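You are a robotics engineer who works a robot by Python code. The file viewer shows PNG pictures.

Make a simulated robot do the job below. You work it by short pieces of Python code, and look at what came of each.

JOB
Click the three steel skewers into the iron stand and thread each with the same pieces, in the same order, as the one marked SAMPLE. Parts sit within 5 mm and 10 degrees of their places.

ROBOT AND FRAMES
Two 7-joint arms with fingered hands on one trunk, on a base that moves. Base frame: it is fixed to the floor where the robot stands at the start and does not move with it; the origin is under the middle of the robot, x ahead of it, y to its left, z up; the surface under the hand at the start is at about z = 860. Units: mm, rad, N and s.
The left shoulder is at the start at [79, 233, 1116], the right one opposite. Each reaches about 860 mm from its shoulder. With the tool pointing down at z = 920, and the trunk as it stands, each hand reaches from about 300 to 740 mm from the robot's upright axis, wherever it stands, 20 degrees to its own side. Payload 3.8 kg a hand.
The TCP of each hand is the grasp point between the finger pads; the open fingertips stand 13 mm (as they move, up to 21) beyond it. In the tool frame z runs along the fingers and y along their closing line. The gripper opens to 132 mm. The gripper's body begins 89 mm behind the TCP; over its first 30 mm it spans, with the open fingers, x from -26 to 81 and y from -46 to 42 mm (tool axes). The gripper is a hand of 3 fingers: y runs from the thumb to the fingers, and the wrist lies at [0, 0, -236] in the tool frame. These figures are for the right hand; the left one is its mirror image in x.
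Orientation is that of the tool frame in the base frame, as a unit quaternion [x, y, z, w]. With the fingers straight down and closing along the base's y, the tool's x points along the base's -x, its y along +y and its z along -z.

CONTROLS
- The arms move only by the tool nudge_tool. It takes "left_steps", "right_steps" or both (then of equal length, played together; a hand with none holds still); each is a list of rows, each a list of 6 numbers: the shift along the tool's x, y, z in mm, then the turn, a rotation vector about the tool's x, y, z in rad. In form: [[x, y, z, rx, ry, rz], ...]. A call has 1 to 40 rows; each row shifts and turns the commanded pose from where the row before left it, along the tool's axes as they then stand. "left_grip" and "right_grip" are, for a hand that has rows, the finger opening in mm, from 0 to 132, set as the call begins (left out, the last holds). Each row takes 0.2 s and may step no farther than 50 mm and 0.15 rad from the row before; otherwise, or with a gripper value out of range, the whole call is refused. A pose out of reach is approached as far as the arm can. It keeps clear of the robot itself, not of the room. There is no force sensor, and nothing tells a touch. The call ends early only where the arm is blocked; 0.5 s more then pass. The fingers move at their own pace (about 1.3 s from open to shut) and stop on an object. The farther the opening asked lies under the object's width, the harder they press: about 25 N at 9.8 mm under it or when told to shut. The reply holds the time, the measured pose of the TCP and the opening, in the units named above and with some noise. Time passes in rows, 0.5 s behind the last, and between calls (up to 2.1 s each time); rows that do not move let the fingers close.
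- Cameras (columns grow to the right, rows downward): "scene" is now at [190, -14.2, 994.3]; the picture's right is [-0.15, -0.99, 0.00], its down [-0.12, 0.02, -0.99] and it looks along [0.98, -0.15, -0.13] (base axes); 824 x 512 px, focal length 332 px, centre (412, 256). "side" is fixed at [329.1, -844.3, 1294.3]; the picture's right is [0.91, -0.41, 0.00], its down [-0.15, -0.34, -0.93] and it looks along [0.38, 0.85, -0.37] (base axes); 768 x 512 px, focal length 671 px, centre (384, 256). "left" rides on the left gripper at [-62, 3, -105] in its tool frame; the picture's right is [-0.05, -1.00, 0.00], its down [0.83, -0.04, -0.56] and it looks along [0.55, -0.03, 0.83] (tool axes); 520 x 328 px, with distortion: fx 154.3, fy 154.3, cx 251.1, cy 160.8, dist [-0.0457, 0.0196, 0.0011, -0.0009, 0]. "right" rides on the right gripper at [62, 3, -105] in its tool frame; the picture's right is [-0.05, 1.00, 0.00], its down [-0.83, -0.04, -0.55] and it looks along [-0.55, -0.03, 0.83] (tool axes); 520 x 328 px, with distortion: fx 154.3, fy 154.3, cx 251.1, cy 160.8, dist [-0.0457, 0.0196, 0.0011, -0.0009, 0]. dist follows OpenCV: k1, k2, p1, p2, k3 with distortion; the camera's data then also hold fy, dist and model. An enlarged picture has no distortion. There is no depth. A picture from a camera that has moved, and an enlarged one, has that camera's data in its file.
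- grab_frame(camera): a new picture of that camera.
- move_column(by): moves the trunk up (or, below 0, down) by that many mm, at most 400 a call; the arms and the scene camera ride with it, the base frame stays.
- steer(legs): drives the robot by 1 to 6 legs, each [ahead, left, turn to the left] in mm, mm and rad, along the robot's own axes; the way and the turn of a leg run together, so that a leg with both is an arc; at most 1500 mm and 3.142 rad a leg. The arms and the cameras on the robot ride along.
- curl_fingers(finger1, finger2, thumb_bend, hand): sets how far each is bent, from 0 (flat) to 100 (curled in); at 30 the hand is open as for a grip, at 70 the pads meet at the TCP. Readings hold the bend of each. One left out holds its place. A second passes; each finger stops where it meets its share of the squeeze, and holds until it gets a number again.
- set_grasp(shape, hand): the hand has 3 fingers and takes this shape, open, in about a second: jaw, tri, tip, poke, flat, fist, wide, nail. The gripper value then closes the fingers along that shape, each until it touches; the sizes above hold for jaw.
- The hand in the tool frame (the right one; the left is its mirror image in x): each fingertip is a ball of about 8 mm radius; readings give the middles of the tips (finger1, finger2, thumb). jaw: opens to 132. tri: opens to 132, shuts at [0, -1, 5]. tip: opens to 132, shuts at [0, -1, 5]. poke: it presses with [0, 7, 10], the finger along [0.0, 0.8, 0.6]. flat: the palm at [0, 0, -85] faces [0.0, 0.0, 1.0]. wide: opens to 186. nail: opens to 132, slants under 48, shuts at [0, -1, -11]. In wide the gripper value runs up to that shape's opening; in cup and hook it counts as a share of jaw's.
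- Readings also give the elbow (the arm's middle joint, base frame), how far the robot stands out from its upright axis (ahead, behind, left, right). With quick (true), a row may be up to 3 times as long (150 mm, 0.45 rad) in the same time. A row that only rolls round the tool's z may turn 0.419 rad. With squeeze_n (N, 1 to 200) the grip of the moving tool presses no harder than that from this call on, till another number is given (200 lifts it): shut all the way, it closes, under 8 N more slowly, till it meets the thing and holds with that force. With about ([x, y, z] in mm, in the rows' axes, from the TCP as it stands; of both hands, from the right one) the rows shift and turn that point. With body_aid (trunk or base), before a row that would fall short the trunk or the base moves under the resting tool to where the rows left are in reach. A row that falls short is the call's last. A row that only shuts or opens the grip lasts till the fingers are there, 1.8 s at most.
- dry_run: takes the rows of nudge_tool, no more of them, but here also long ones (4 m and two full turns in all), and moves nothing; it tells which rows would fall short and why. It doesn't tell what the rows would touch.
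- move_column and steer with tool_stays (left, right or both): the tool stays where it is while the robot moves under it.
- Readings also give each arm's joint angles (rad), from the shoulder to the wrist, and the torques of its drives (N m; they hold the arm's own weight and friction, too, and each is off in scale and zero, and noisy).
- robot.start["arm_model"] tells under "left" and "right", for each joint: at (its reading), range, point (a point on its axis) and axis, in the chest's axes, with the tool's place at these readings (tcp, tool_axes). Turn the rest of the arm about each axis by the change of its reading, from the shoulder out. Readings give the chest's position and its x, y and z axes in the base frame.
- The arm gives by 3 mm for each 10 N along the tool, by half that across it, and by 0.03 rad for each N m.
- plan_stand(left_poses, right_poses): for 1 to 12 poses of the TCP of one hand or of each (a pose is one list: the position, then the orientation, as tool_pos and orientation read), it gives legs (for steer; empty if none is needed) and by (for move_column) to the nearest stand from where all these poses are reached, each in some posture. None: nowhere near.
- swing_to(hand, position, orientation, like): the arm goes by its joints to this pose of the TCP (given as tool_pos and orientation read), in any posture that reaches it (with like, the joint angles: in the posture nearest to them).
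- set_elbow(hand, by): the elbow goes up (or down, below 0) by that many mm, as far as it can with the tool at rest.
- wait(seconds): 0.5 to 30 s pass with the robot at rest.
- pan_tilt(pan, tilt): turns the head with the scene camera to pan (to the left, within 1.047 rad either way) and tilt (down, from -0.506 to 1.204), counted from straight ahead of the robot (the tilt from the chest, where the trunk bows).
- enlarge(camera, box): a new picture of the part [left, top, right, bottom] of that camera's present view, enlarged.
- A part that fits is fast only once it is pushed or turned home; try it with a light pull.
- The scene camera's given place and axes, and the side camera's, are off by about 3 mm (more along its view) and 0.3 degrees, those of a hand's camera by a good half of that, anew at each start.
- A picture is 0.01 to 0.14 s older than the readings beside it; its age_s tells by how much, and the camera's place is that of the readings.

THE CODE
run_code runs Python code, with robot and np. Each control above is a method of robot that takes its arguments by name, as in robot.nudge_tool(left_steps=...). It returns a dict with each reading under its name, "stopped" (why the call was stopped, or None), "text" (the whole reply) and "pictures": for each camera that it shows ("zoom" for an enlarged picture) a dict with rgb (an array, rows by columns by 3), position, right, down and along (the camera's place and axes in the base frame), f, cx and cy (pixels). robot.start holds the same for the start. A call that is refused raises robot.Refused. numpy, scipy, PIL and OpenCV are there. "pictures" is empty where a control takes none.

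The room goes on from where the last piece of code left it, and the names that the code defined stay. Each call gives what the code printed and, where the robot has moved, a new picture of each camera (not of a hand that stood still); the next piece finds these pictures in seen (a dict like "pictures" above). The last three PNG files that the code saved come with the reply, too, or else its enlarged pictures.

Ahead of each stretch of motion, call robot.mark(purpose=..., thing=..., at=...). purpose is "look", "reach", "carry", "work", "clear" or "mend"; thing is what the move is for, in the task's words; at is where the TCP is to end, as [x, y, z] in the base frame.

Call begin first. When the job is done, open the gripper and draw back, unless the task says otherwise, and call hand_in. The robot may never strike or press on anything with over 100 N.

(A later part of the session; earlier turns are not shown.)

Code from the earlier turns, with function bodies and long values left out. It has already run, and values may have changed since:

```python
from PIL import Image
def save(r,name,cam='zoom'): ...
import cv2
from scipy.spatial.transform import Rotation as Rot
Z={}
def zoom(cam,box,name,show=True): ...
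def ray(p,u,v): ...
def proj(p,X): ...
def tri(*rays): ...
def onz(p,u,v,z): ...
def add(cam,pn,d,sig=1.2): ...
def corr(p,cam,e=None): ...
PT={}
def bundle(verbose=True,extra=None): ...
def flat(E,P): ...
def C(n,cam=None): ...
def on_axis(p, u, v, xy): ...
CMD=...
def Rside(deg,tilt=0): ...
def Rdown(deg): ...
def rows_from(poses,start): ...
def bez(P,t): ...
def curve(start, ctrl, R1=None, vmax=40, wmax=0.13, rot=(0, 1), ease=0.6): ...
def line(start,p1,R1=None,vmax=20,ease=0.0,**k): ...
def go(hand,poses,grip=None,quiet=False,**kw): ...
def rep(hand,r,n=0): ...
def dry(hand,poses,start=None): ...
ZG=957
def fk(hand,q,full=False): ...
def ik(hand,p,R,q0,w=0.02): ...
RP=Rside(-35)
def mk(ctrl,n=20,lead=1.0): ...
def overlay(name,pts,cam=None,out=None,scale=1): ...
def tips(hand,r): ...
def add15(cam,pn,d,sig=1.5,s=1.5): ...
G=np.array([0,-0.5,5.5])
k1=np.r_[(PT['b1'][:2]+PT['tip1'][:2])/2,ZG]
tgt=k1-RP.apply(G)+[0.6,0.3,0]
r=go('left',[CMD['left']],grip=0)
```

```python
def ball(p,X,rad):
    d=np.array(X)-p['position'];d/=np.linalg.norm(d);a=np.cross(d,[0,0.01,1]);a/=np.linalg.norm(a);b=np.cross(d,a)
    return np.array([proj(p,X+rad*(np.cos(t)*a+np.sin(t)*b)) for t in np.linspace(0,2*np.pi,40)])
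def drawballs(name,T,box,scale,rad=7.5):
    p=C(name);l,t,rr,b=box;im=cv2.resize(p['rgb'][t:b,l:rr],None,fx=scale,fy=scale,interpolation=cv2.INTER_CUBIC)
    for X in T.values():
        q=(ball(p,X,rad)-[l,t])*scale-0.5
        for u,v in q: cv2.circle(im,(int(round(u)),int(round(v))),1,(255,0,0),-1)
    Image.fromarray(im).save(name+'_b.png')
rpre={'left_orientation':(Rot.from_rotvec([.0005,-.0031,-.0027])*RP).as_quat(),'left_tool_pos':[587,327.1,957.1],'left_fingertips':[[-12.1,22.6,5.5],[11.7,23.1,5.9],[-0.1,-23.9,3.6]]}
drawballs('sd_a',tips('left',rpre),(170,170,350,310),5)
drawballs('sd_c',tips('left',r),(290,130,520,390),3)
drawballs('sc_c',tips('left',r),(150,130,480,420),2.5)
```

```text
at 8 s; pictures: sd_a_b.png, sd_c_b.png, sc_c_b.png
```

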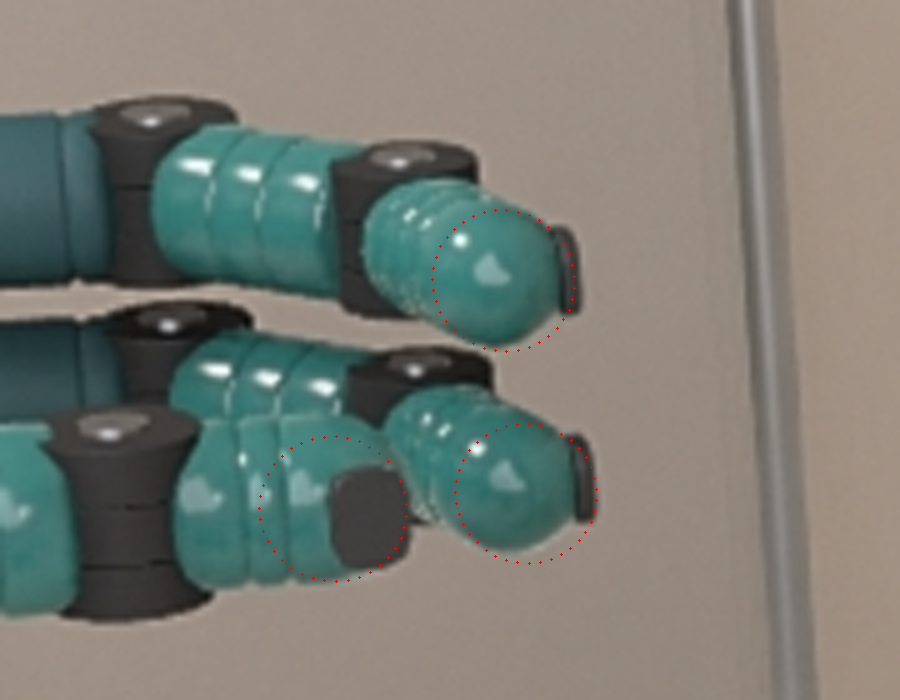

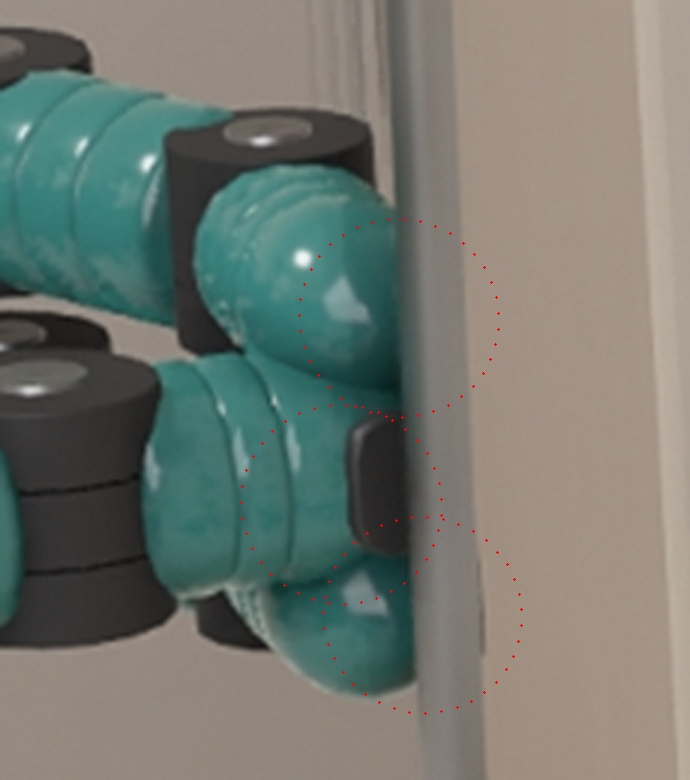

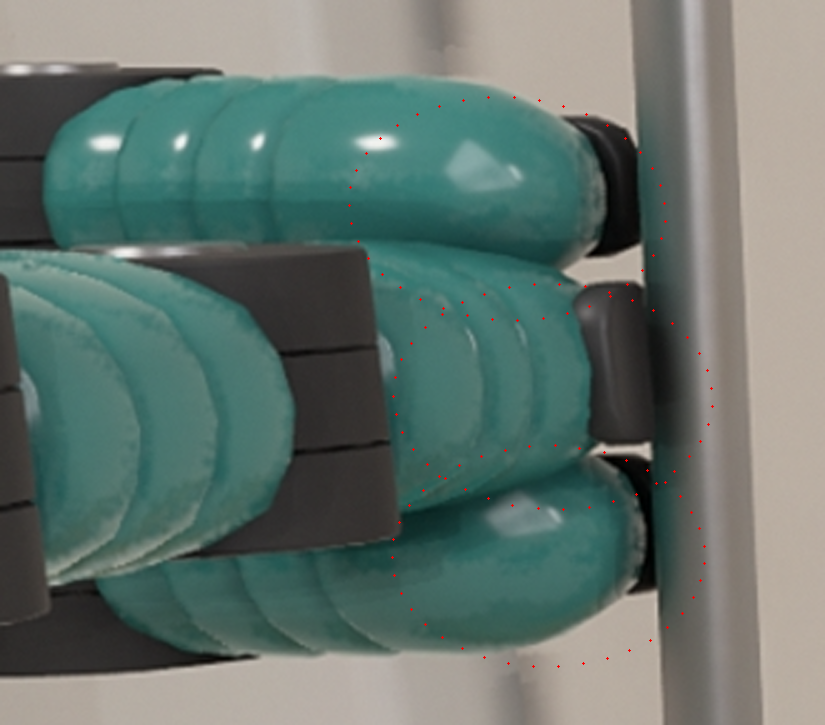

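```python
robot.mark(purpose='mend',thing='first steel skewer',at=[float(v) for v in tgt+RP.apply([0,0,5])])
r=go('left',[CMD['left'],CMD['left'],(tgt+RP.apply([0,0,2.5]),RP),(tgt+RP.apply([0,0,5]),RP)],grip=18)
zoom('scene',[40,205,130,280],'sc_c',0);zoom('side',[225,150,310,215],'sd_c',0);zoom('left',[200,110,300,190],'lf_e',0)
T=tips('left',r)
drawballs('sd_c',T,(290,130,520,390),3);drawballs('sc_c',T,(150,130,520,420),2.5);drawballs('lf_e',T,(0,0,520,328),1.5)
for n in('sd_c','sc_c','lf_e'):print(n,proj(C(n),k1))
```

```text
t=9.4 rows=4 stop=None pos [622.5 304.1 957.9] err [-1.03  0.7   0.9 ] mrad [-1.35  0.43  0.03] gap 18.9 tips [[-11.6, 17.4, 4.1], [11.8, 16.7, 4.9], [0.1, -18.0, 3.3]]
sd_c [427.57 291.97]
sc_c [389.82 283.7 ]
lf_e [268.27 168.09]
at 9 s; pictures: scene, left, side, sd_c_b.png, sc_c_b.png, lf_e_b.png
```

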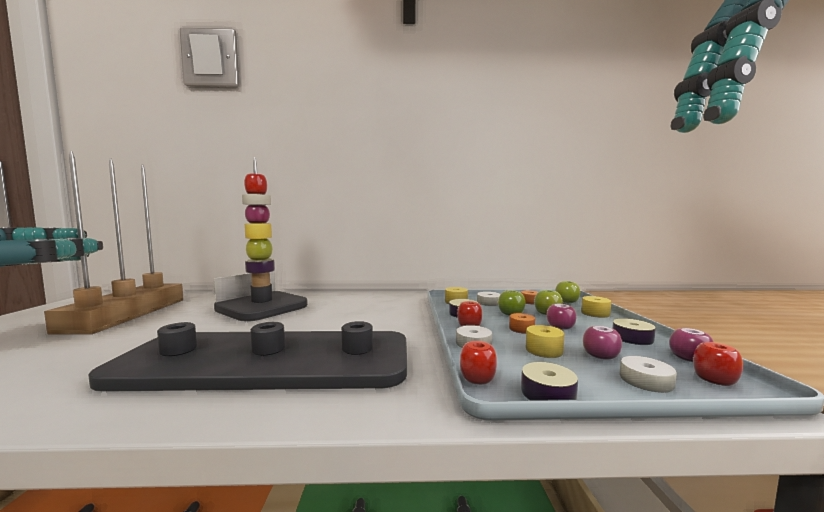

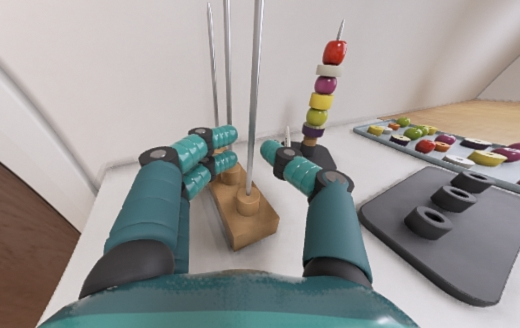

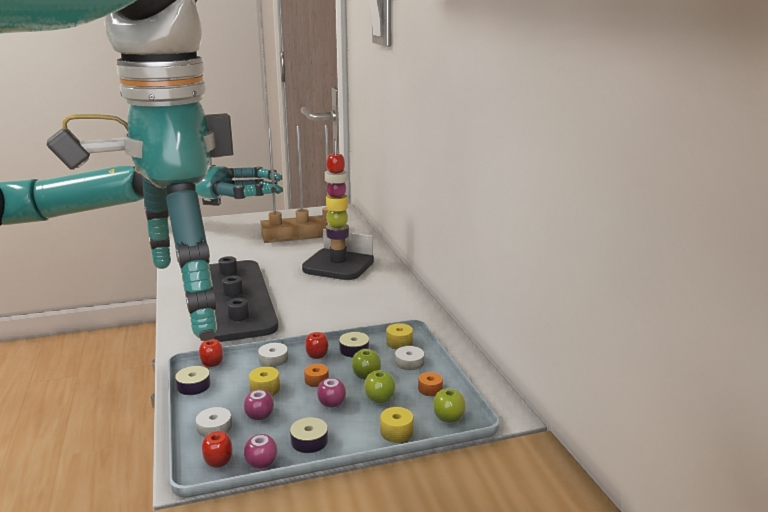

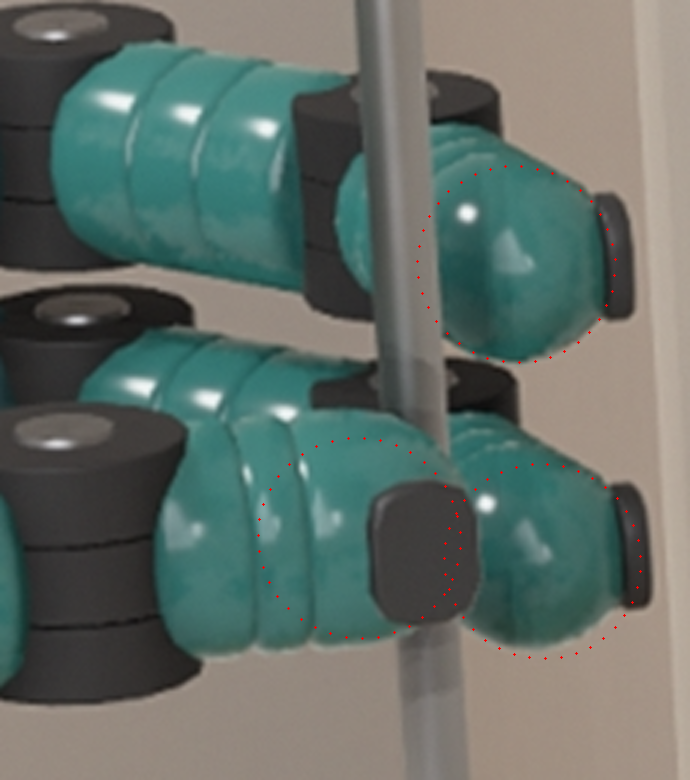

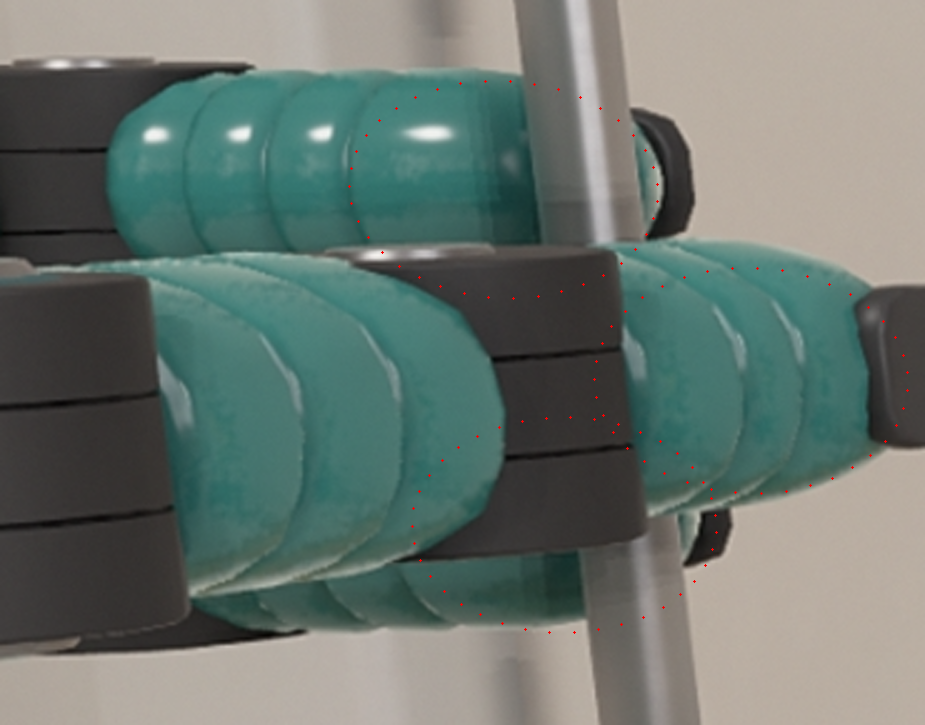

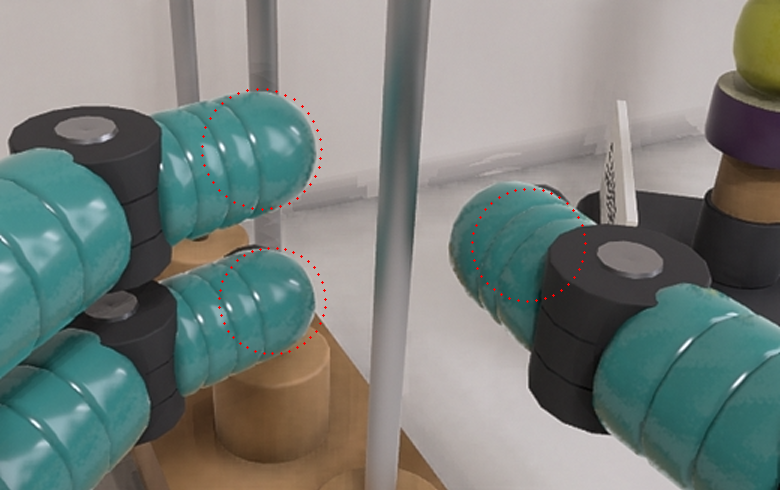

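```python
p,R=CMD['left'];p2=p+R.apply([0,-1.2,0])
r=go('left',[(p2,R)]*6,grip=0)
print(r['left_bend'])
zoom('scene',[40,205,130,280],'sc_c',0);zoom('side',[225,150,310,215],'sd_c',0);zoom('left',[200,110,300,190],'lf_e',0)
T=tips('left',r)
drawballs('sd_c',T,(290,130,520,390),3);drawballs('sc_c',T,(150,130,520,420),2.5);drawballs('lf_e',T,(0,0,520,328),1.5)
```

```text
t=11.2 rows=6 stop=None pos [622.1 302.7 957.2] err [-0.74  0.28  0.2 ] mrad [-1.35  0.43  0.03] gap 1.2 tips [[-12.9, 2.5, 1.5], [11.8, 2.0, 1.6], [-0.3, -0.5, -0.5]]
[73.0, 73.0, 74.0]
at 11 s; pictures: scene, left, side, sd_c_b.png, sc_c_b.png, lf_e_b.png
```

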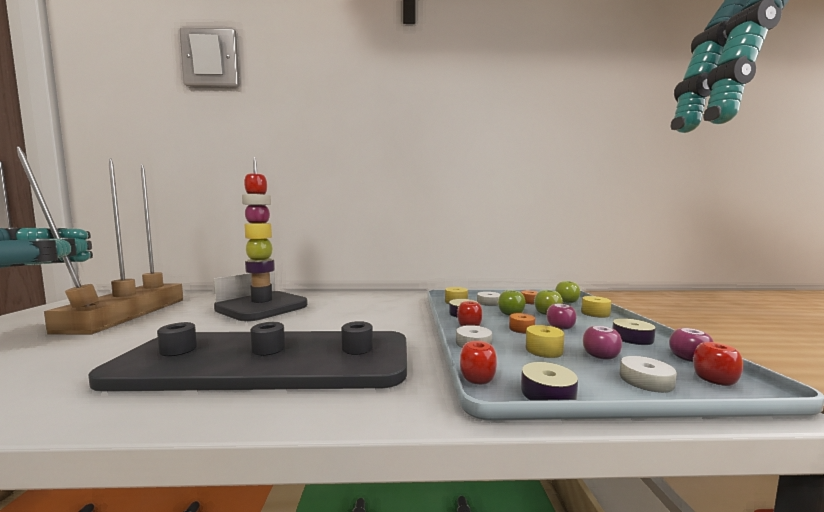

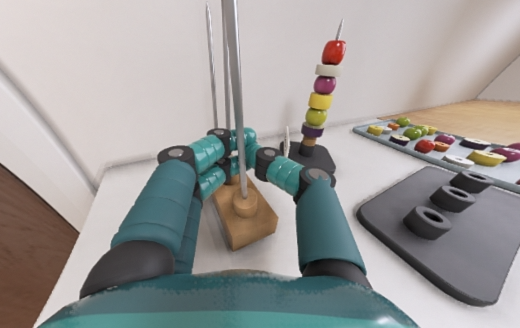

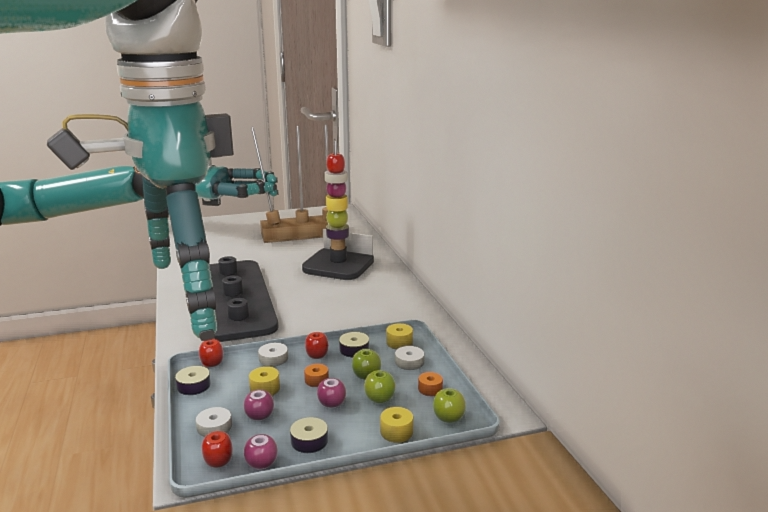

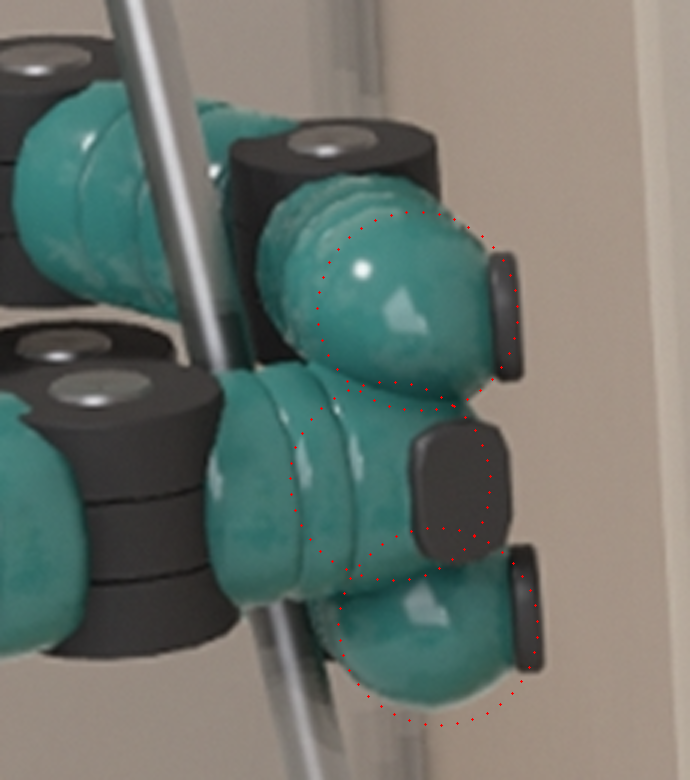

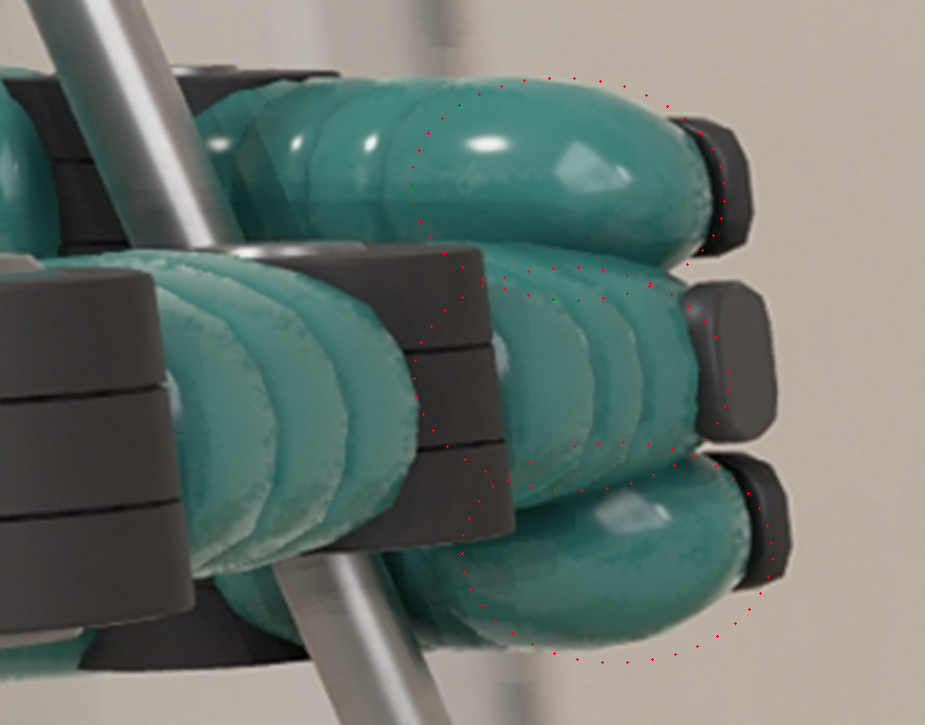

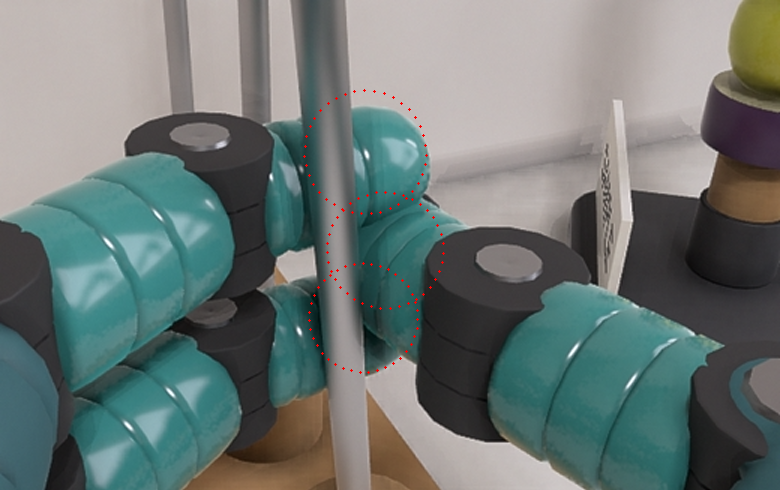

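```python
zoom('scene',[0,135,140,340],'sc_a');zoom('side',[190,115,320,250],'sd_a2');zoom('scene',[45,270,135,330],'sc_b')
```

```text
at 11 s; pictures: sc_a.png, sd_a2.png, sc_b.png
```

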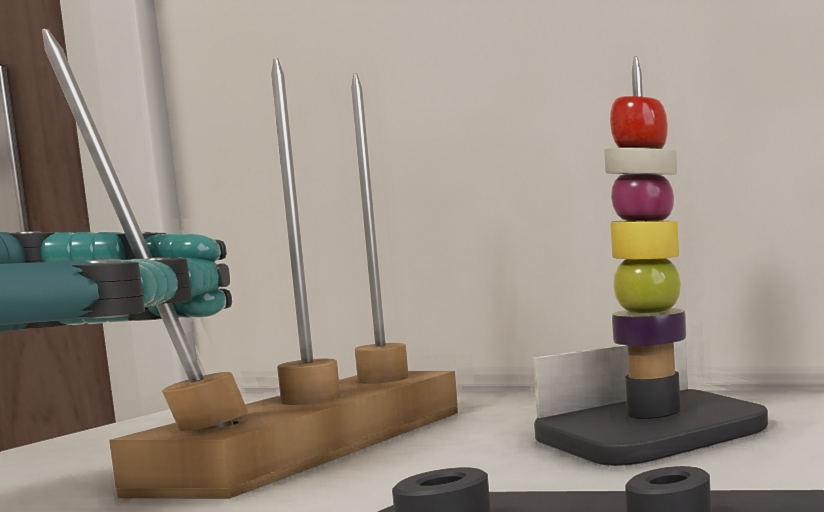

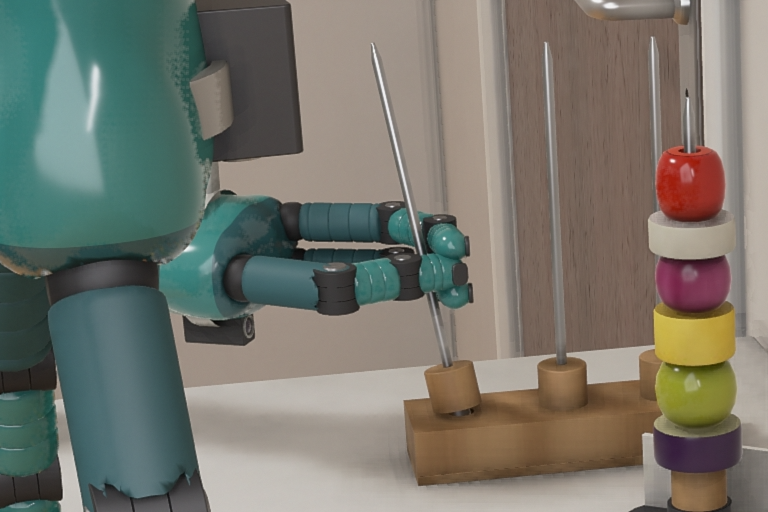

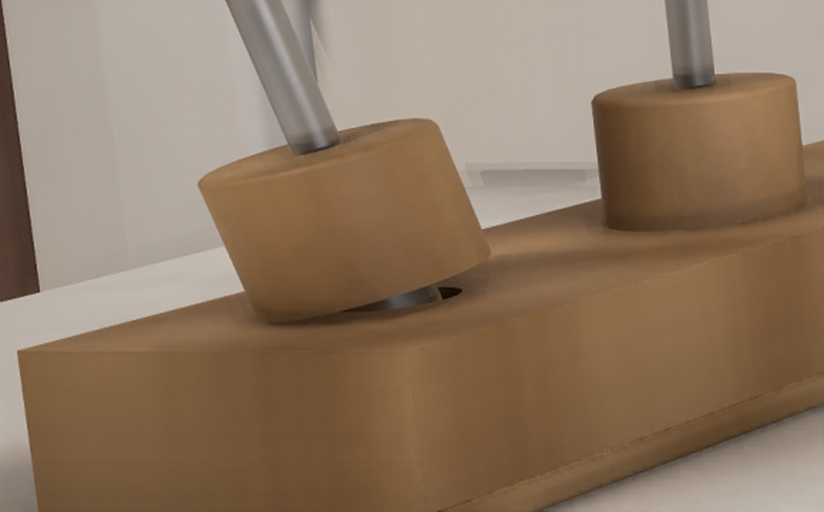

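```python
tp,e=tri(ray(C('sc_a'),45,30),ray(C('sd_a2'),373,43));bs,e2=tri(ray(C('sc_a'),197,378),ray(C('sd_a2'),447,365))
ax=(tp-bs)/np.linalg.norm(tp-bs);print(tp,bs,e,e2,np.linalg.norm(tp-bs),ax,np.degrees(np.arccos(ax[2])))
Rm=Rot.from_quat(r['left_orientation']);pm=np.array(r['left_tool_pos'])
print('tool frame axis',Rm.inv().apply(ax),'at grip',Rm.inv().apply(bs+ax*(957-bs[2])/ax[2]-pm))
def onplane(p,u,v,P,R,k,val):
    o,d=ray(p,u,v);o=R.inv().apply(o-P);d=R.inv().apply(d);return o+d*(val-o[k])/d[k]
for y in(-25,0,25):
    print('left box',y,[onplane(C('sd_a2'),*q,pm,Rm,1,y).round() for q in [(185,341),(245,346),(255,340),(255,318)]])
Pr=np.array(r['right_tool_pos']);Rr=Rot.from_quat(r['right_orientation'])
for y in(-25,0,25):
    print('right box',y,[onplane(C('sd_hand'),*q,Pr,Rr,1,y).round() for q in [(368,212),(361,151),(332,217),(320,130),(316,66),(328,230),(310,255)]])
zoom('side',[195,170,255,215],'sd_box');zoom('side',[110,50,260,200],'sd_hand2')
```

```text
[ 600.82  333.14 1062.78] [618.35 306.43 911.12] [0.05274992248281532, 0.05274992248272007] [0.3012846739109252, 0.30128467391065594] 154.9867754090009 [-0.11  0.17  0.98] 11.89544755677627
tool frame axis [-0.98  0.08 -0.19] at grip [  0.19   4.48 -14.19]
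left box -25 [array([  33.,  -25., -127.]), array([ 34., -25., -96.]), array([ 30., -25., -91.]), array([ 19., -25., -90.])]
left box 0 [array([  41.,    0., -139.]), array([  42.,    0., -108.]), array([  39.,    0., -102.]), array([  28.,    0., -101.])]
left box 25 [array([  50.,   25., -152.]), array([  51.,   25., -120.]), array([  47.,   25., -114.]), array([  36.,   25., -113.])]
right box -25 [array([ -41.,  -25., -110.]), array([ -40.,  -25., -139.]), array([ -24.,  -25., -109.]), array([ -22.,  -25., -150.]), array([ -24.,  -25., -178.]), array([ -21.,  -25., -103.]), array([-12., -25., -92.])]
right box 0 [array([ -46.,    0., -104.]), array([ -45.,    0., -135.]), array([ -28.,    0., -104.]), array([ -27.,    0., -146.]), array([ -28.,    0., -176.]), array([-25.,   0., -97.]), array([-15.,   0., -86.])]
right box 25 [array([-51.,  25., -98.]), array([ -50.,   25., -130.]), array([-32.,  25., -98.]), array([ -31.,   25., -142.]), array([ -32.,   25., -173.]), array([-29.,  25., -91.]), array([-19.,  25., -79.])]
at 11 s; pictures: sd_box.png, sd_hand2.png
```

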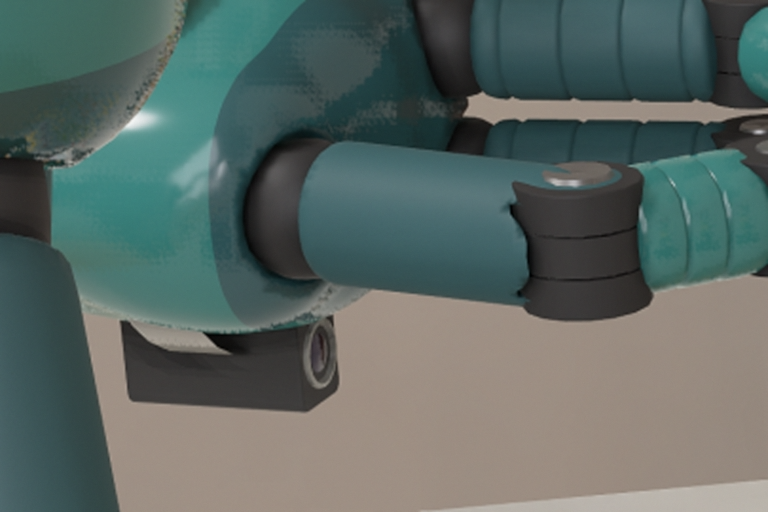

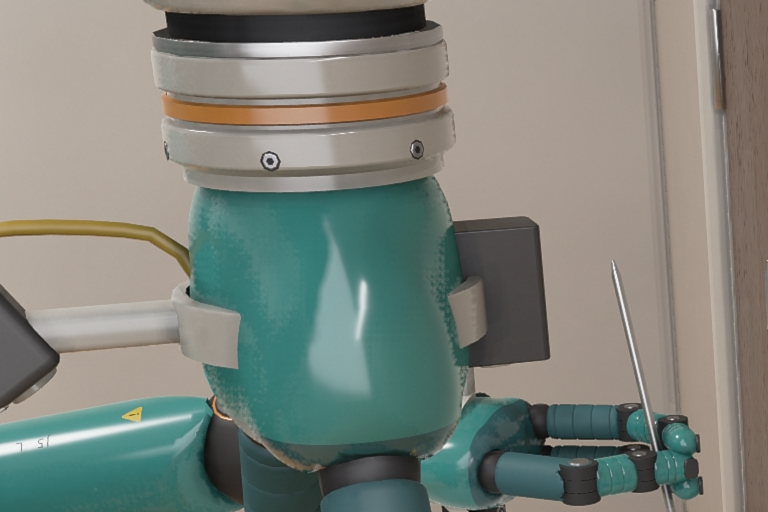

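```python
r=go('left',[CMD['left']],grip=16)
zoom('scene',[0,135,140,340],'sc_a');zoom('side',[190,115,320,250],'sd_a2');zoom('left',[200,110,300,190],'lf_e')
```

```text
t=12.2 rows=1 stop=None pos [621.9 302.7 957.1] err [-0.94  0.28  0.1 ] mrad [ 0.    0.   -1.32] gap 14.2 tips [[-11.4, 15.9, 5.2], [12.0, 16.7, 6.0], [0.2, -17.4, 3.6]]
at 12 s; pictures: scene, left, side, sc_a.png, sd_a2.png, lf_e.png
```

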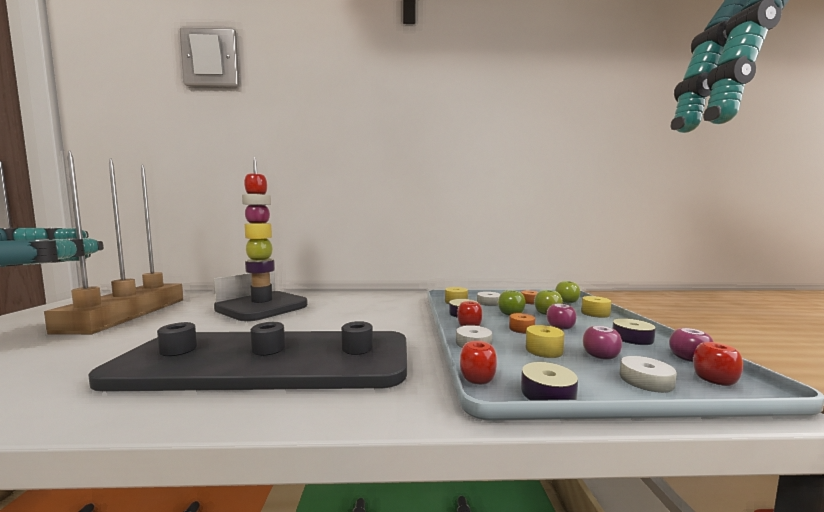

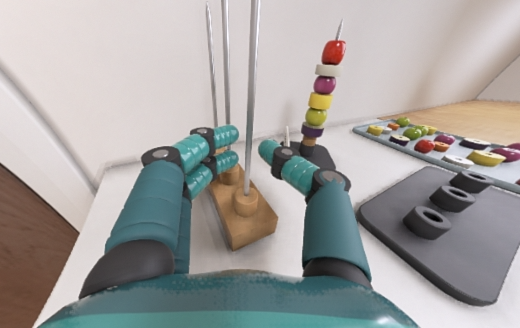

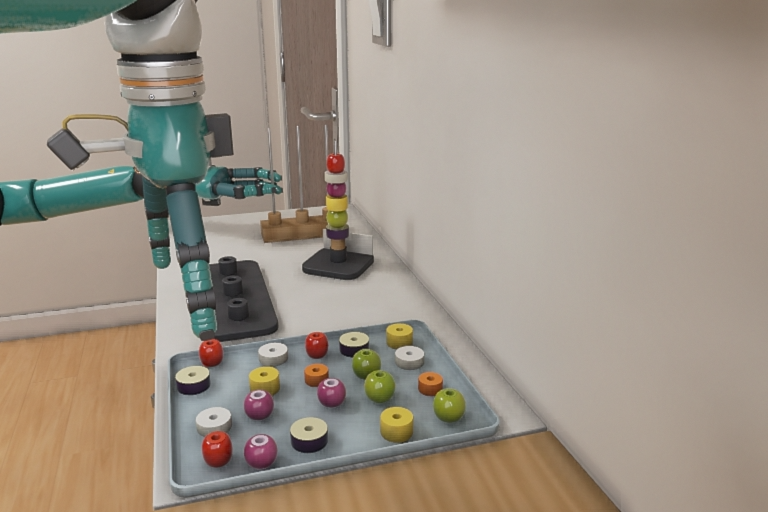

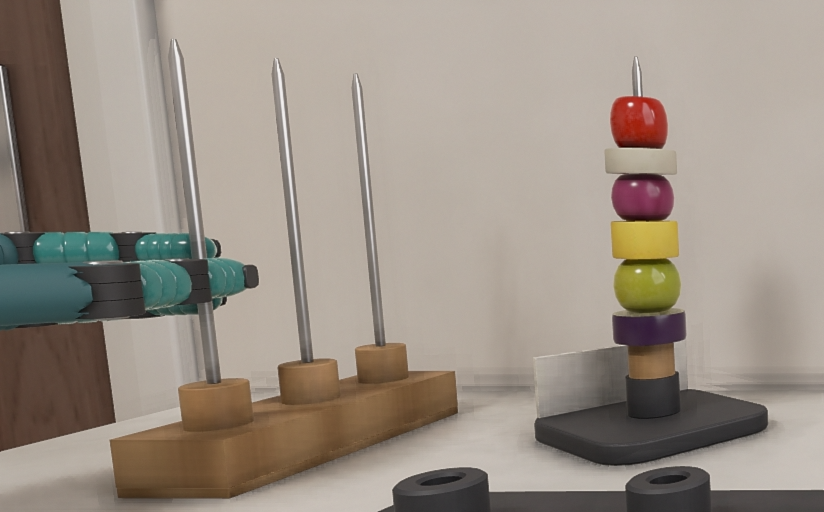

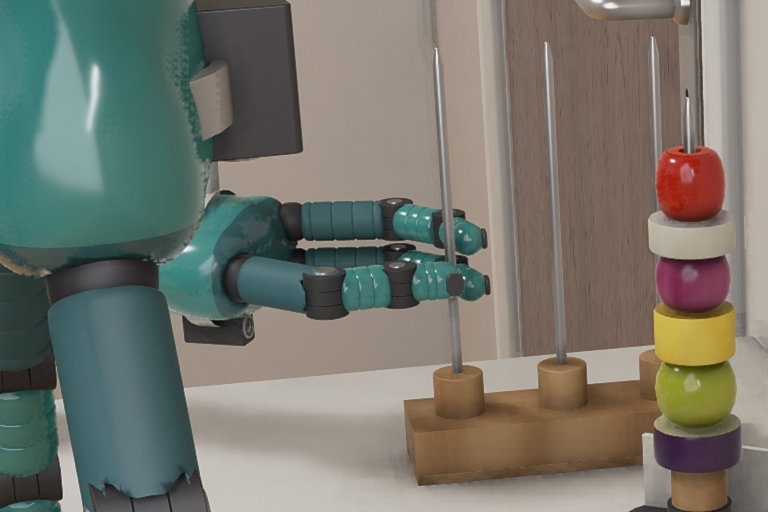

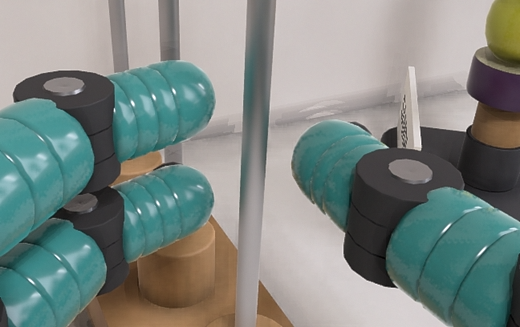

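```python
tp,e=tri(ray(C('sc_a'),174.5,39),ray(C('sd_a2'),436.5,48));bs,e2=tri(ray(C('sc_a'),213.5,382),ray(C('sd_a2'),457.5,372))
print(tp,bs)
Rm=Rot.from_quat(r['left_orientation']);pm=np.array(r['left_tool_pos'])
k1=bs+(tp-bs)*(957-bs[2])/(tp-bs)[2];print(k1,Rm.inv().apply(k1-pm))
zoom('scene',[50,215,120,275],'sc_c',0);zoom('side',[245,160,305,205],'sd_c',0)
def drawballs(name,T,box=None,scale=1,rad={'f1':8,'f2':8,'th':9,'g':2.25}):
    p=C(name);l,t,rr,b=box or (0,0,p['rgb'].shape[1],p['rgb'].shape[0]);im=cv2.resize(p['rgb'][t:b,l:rr],None,fx=scale,fy=scale,interpolation=cv2.INTER_CUBIC)
    for n,X in T.items():
        q=(ball(p,X,rad.get(n,2.25))-[l,t])*scale-0.5
        for u,v in q: cv2.circle(im,(int(round(u)),int(round(v))),1,(255,0,0),-1)
    Image.fromarray(im).save(name+'_b.png')
T={**tips('left',r),'g':k1+[0,0,24]}
drawballs('sd_c',T,(200,60,620,460),2);drawballs('sc_c',T,(200,60,720,460),2);drawballs('lf_e',T,None,2)
```

```text
[ 622.91  302.72 1064.08] [622.35 302.95 908.15]
[622.53 302.88 957.  ] [0.1  0.51 0.41]
at 12 s; pictures: sd_c_b.png, sc_c_b.png, lf_e_b.png
```

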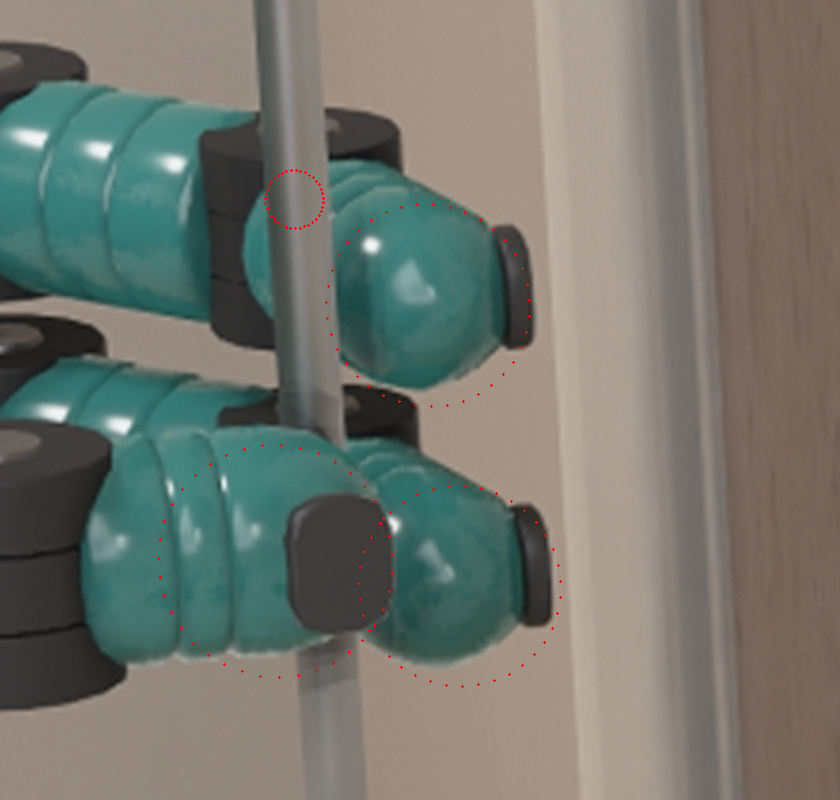

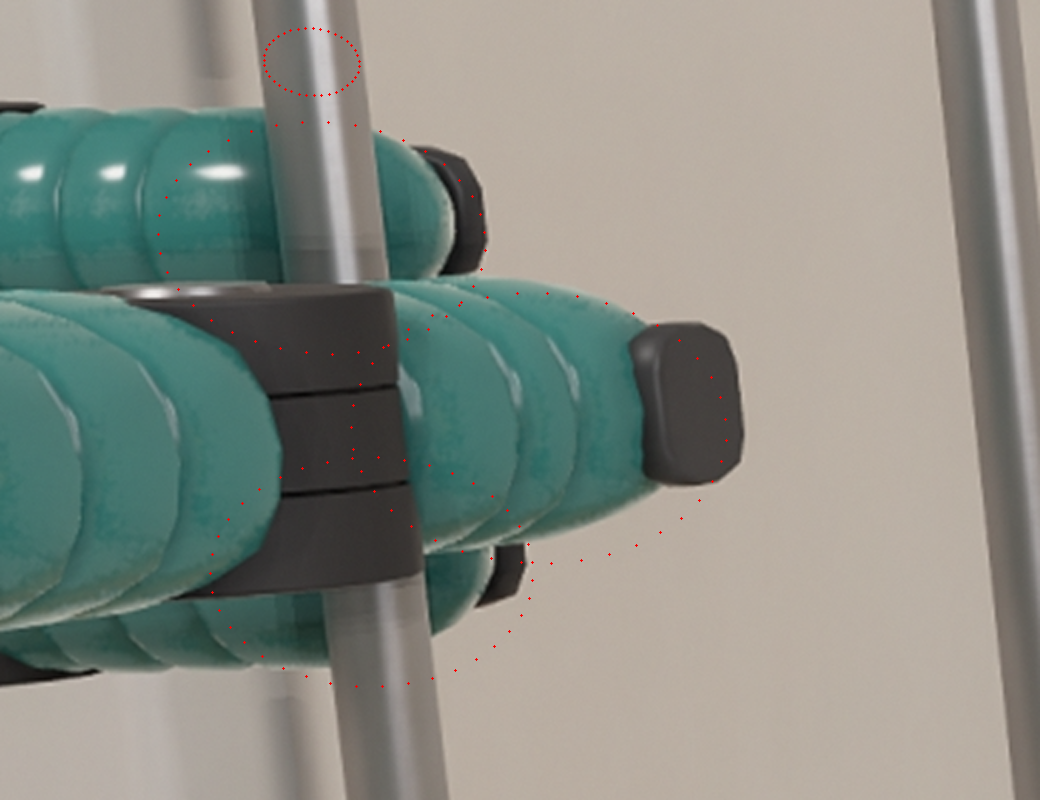

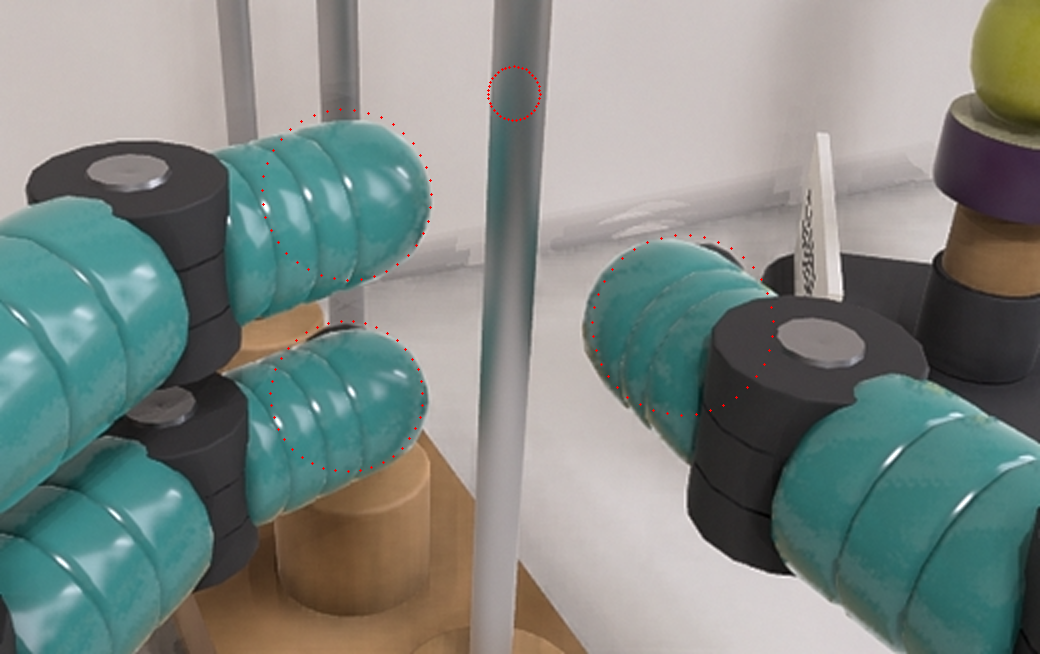

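```python
p,R=CMD['left'];p2=p+R.apply([0,0.8,-2.7])
robot.mark(purpose='mend',thing='first steel skewer',at=[float(v) for v in p2])
r=go('left',[(p2,R)])
Rm=Rot.from_quat(r['left_orientation']);print(Rm.inv().apply(k1-np.array(r['left_tool_pos'])))
r=go('left',[(p2,R)],grip=1.0,squeeze_n=7)
print(r['left_bend'])
zoom('scene',[50,215,120,275],'sc_c',0);zoom('side',[245,160,305,205],'sd_c',0);zoom('left',[200,110,300,190],'lf_e',0)
T={**tips('left',r),'g':k1+[0,0,24]}
drawballs('sd_c',T,(200,60,620,460),2);drawballs('sc_c',T,(200,60,720,460),2);drawballs('lf_e',T,None,2)
```

```text
t=12.6 rows=1 stop=None pos [620.1 305.2 957.4] err [-0.99  0.58  0.4 ] mrad [ 1.35 -0.43  0.03] gap 14.5 tips [[-11.4, 15.9, 5.2], [12.0, 16.7, 6.0], [0.2, -17.4, 3.6]]
[ 0.4  -0.51  3.32]
t=13.7 rows=1 stop=None pos [620.2 305.1 957.3] err [-0.89  0.48  0.3 ] mrad [ 0.    0.   -4.02] gap 0.0 tips [[-11.6, 9.2, 4.8], [11.5, 8.2, 6.2], [0.3, -9.0, 4.1]]
[69.0, 69.0, 70.0]
at 14 s; pictures: scene, left, side, sd_c_b.png, sc_c_b.png, lf_e_b.png
```

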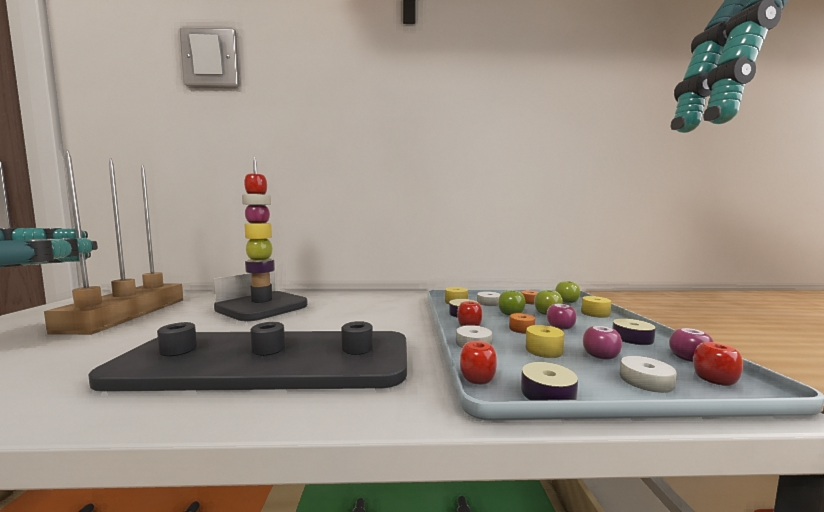

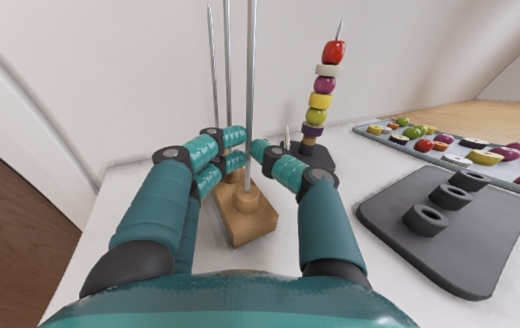

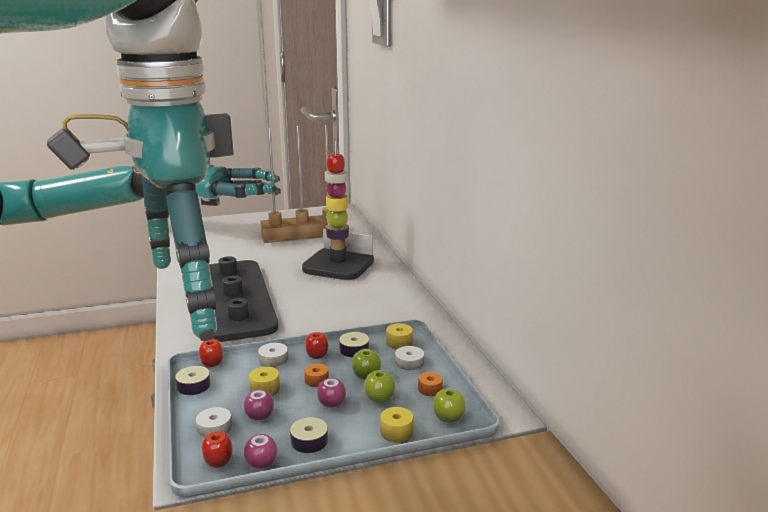

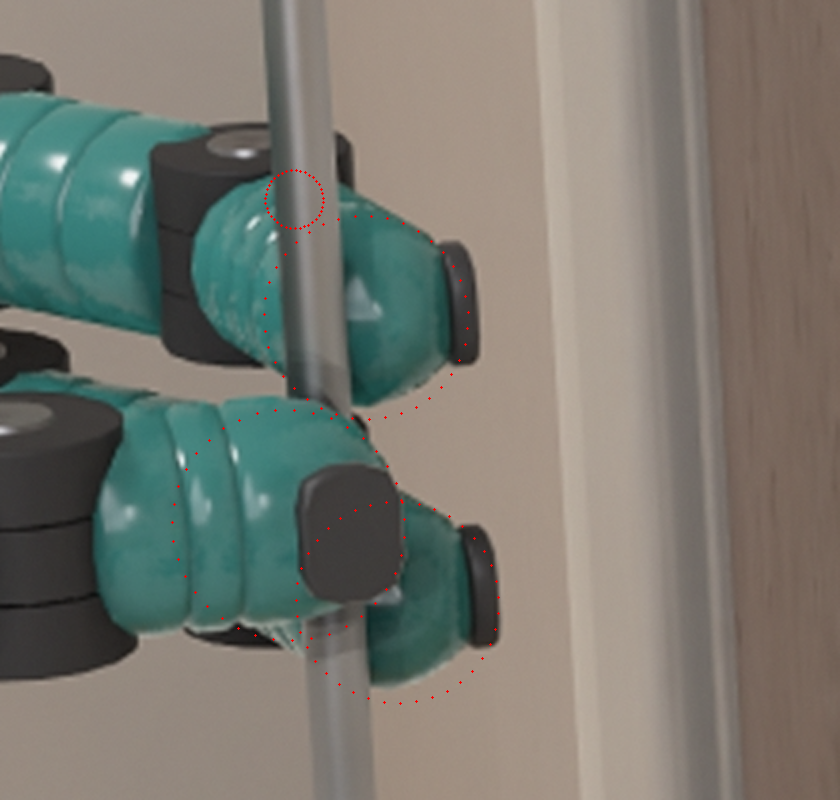

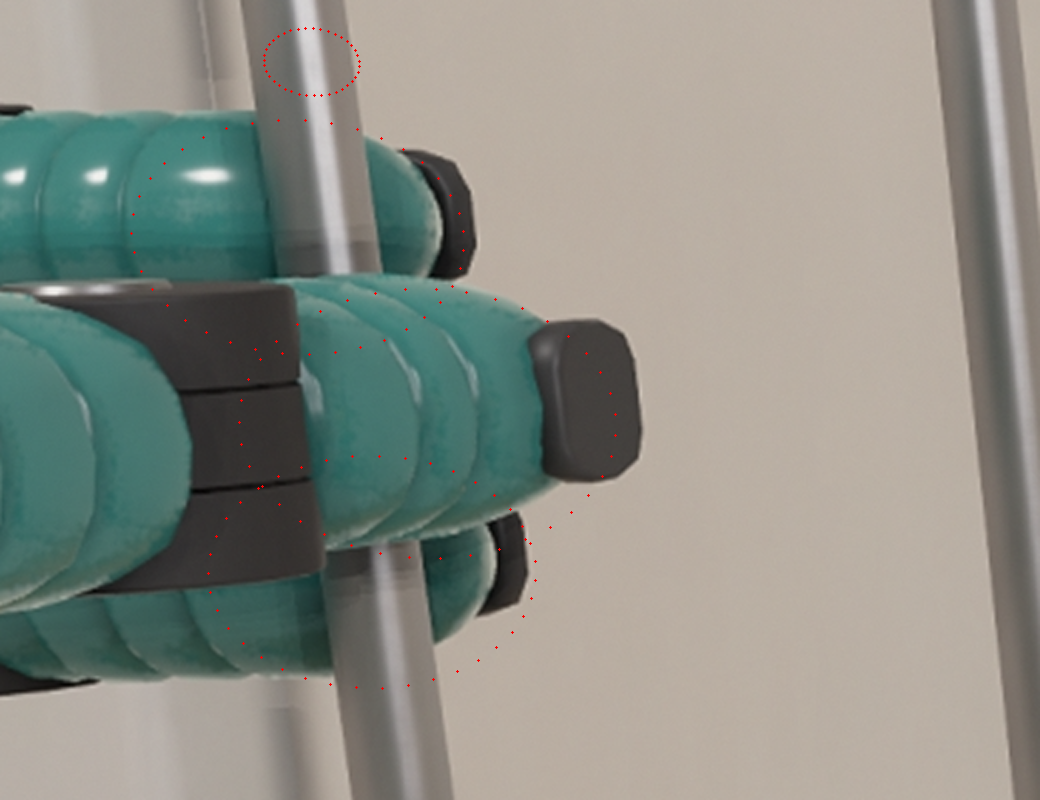

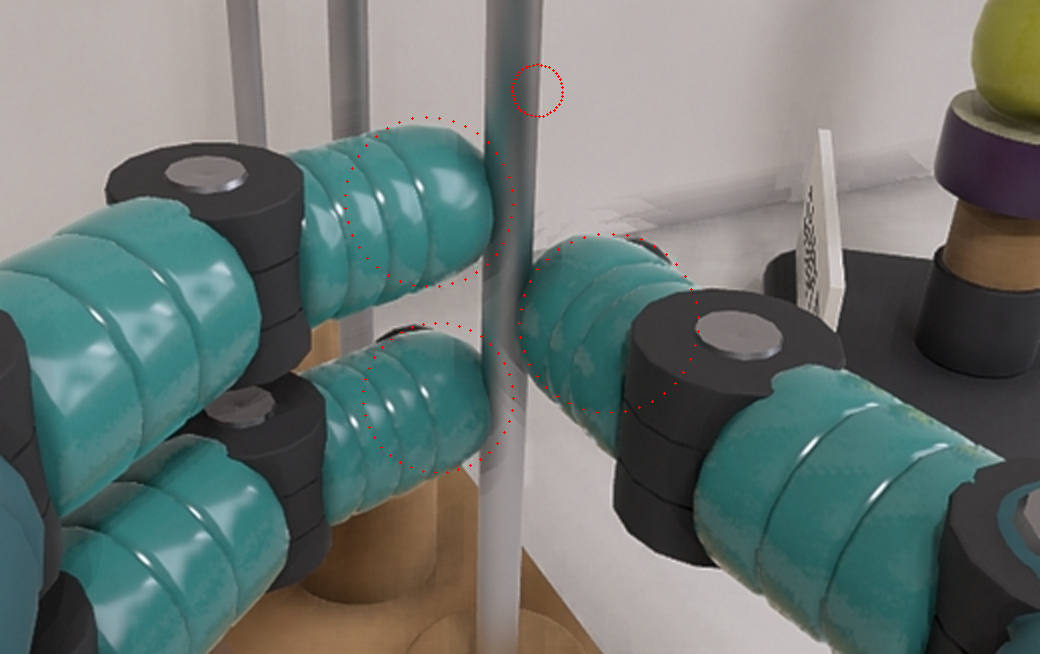

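```python
Z['lf_e0']=Z['lf_e']
robot.mark(purpose='carry',thing='first steel skewer',at=[480.,-8.,963.])
p,R=CMD['left']
r=go('left',line(CMD['left'],p+[0,0,12],vmax=3))
print(r['left_bend'])
zoom('scene',[0,125,140,340],'sc_a');zoom('side',[190,105,320,250],'sd_a2');zoom('left',[200,110,300,190],'lf_e',0)
Image.fromarray(np.hstack([Z['lf_e0']['rgb'],Z['lf_e']['rgb']])).save('cmp.png')
```

```text
t=15.1 rows=5 stop=None pos [621.4 304.3 969.3] err [ 0.31 -0.32  0.3 ] mrad [-0.43 -1.35 -0.89] gap 0.0 tips [[-11.6, 9.2, 4.8], [11.5, 8.2, 6.2], [-0.5, -8.5, 4.7]]
[69.0, 70.0, 70.0]
at 15 s; pictures: scene, left, side, sc_a.png, sd_a2.png, cmp.png
```

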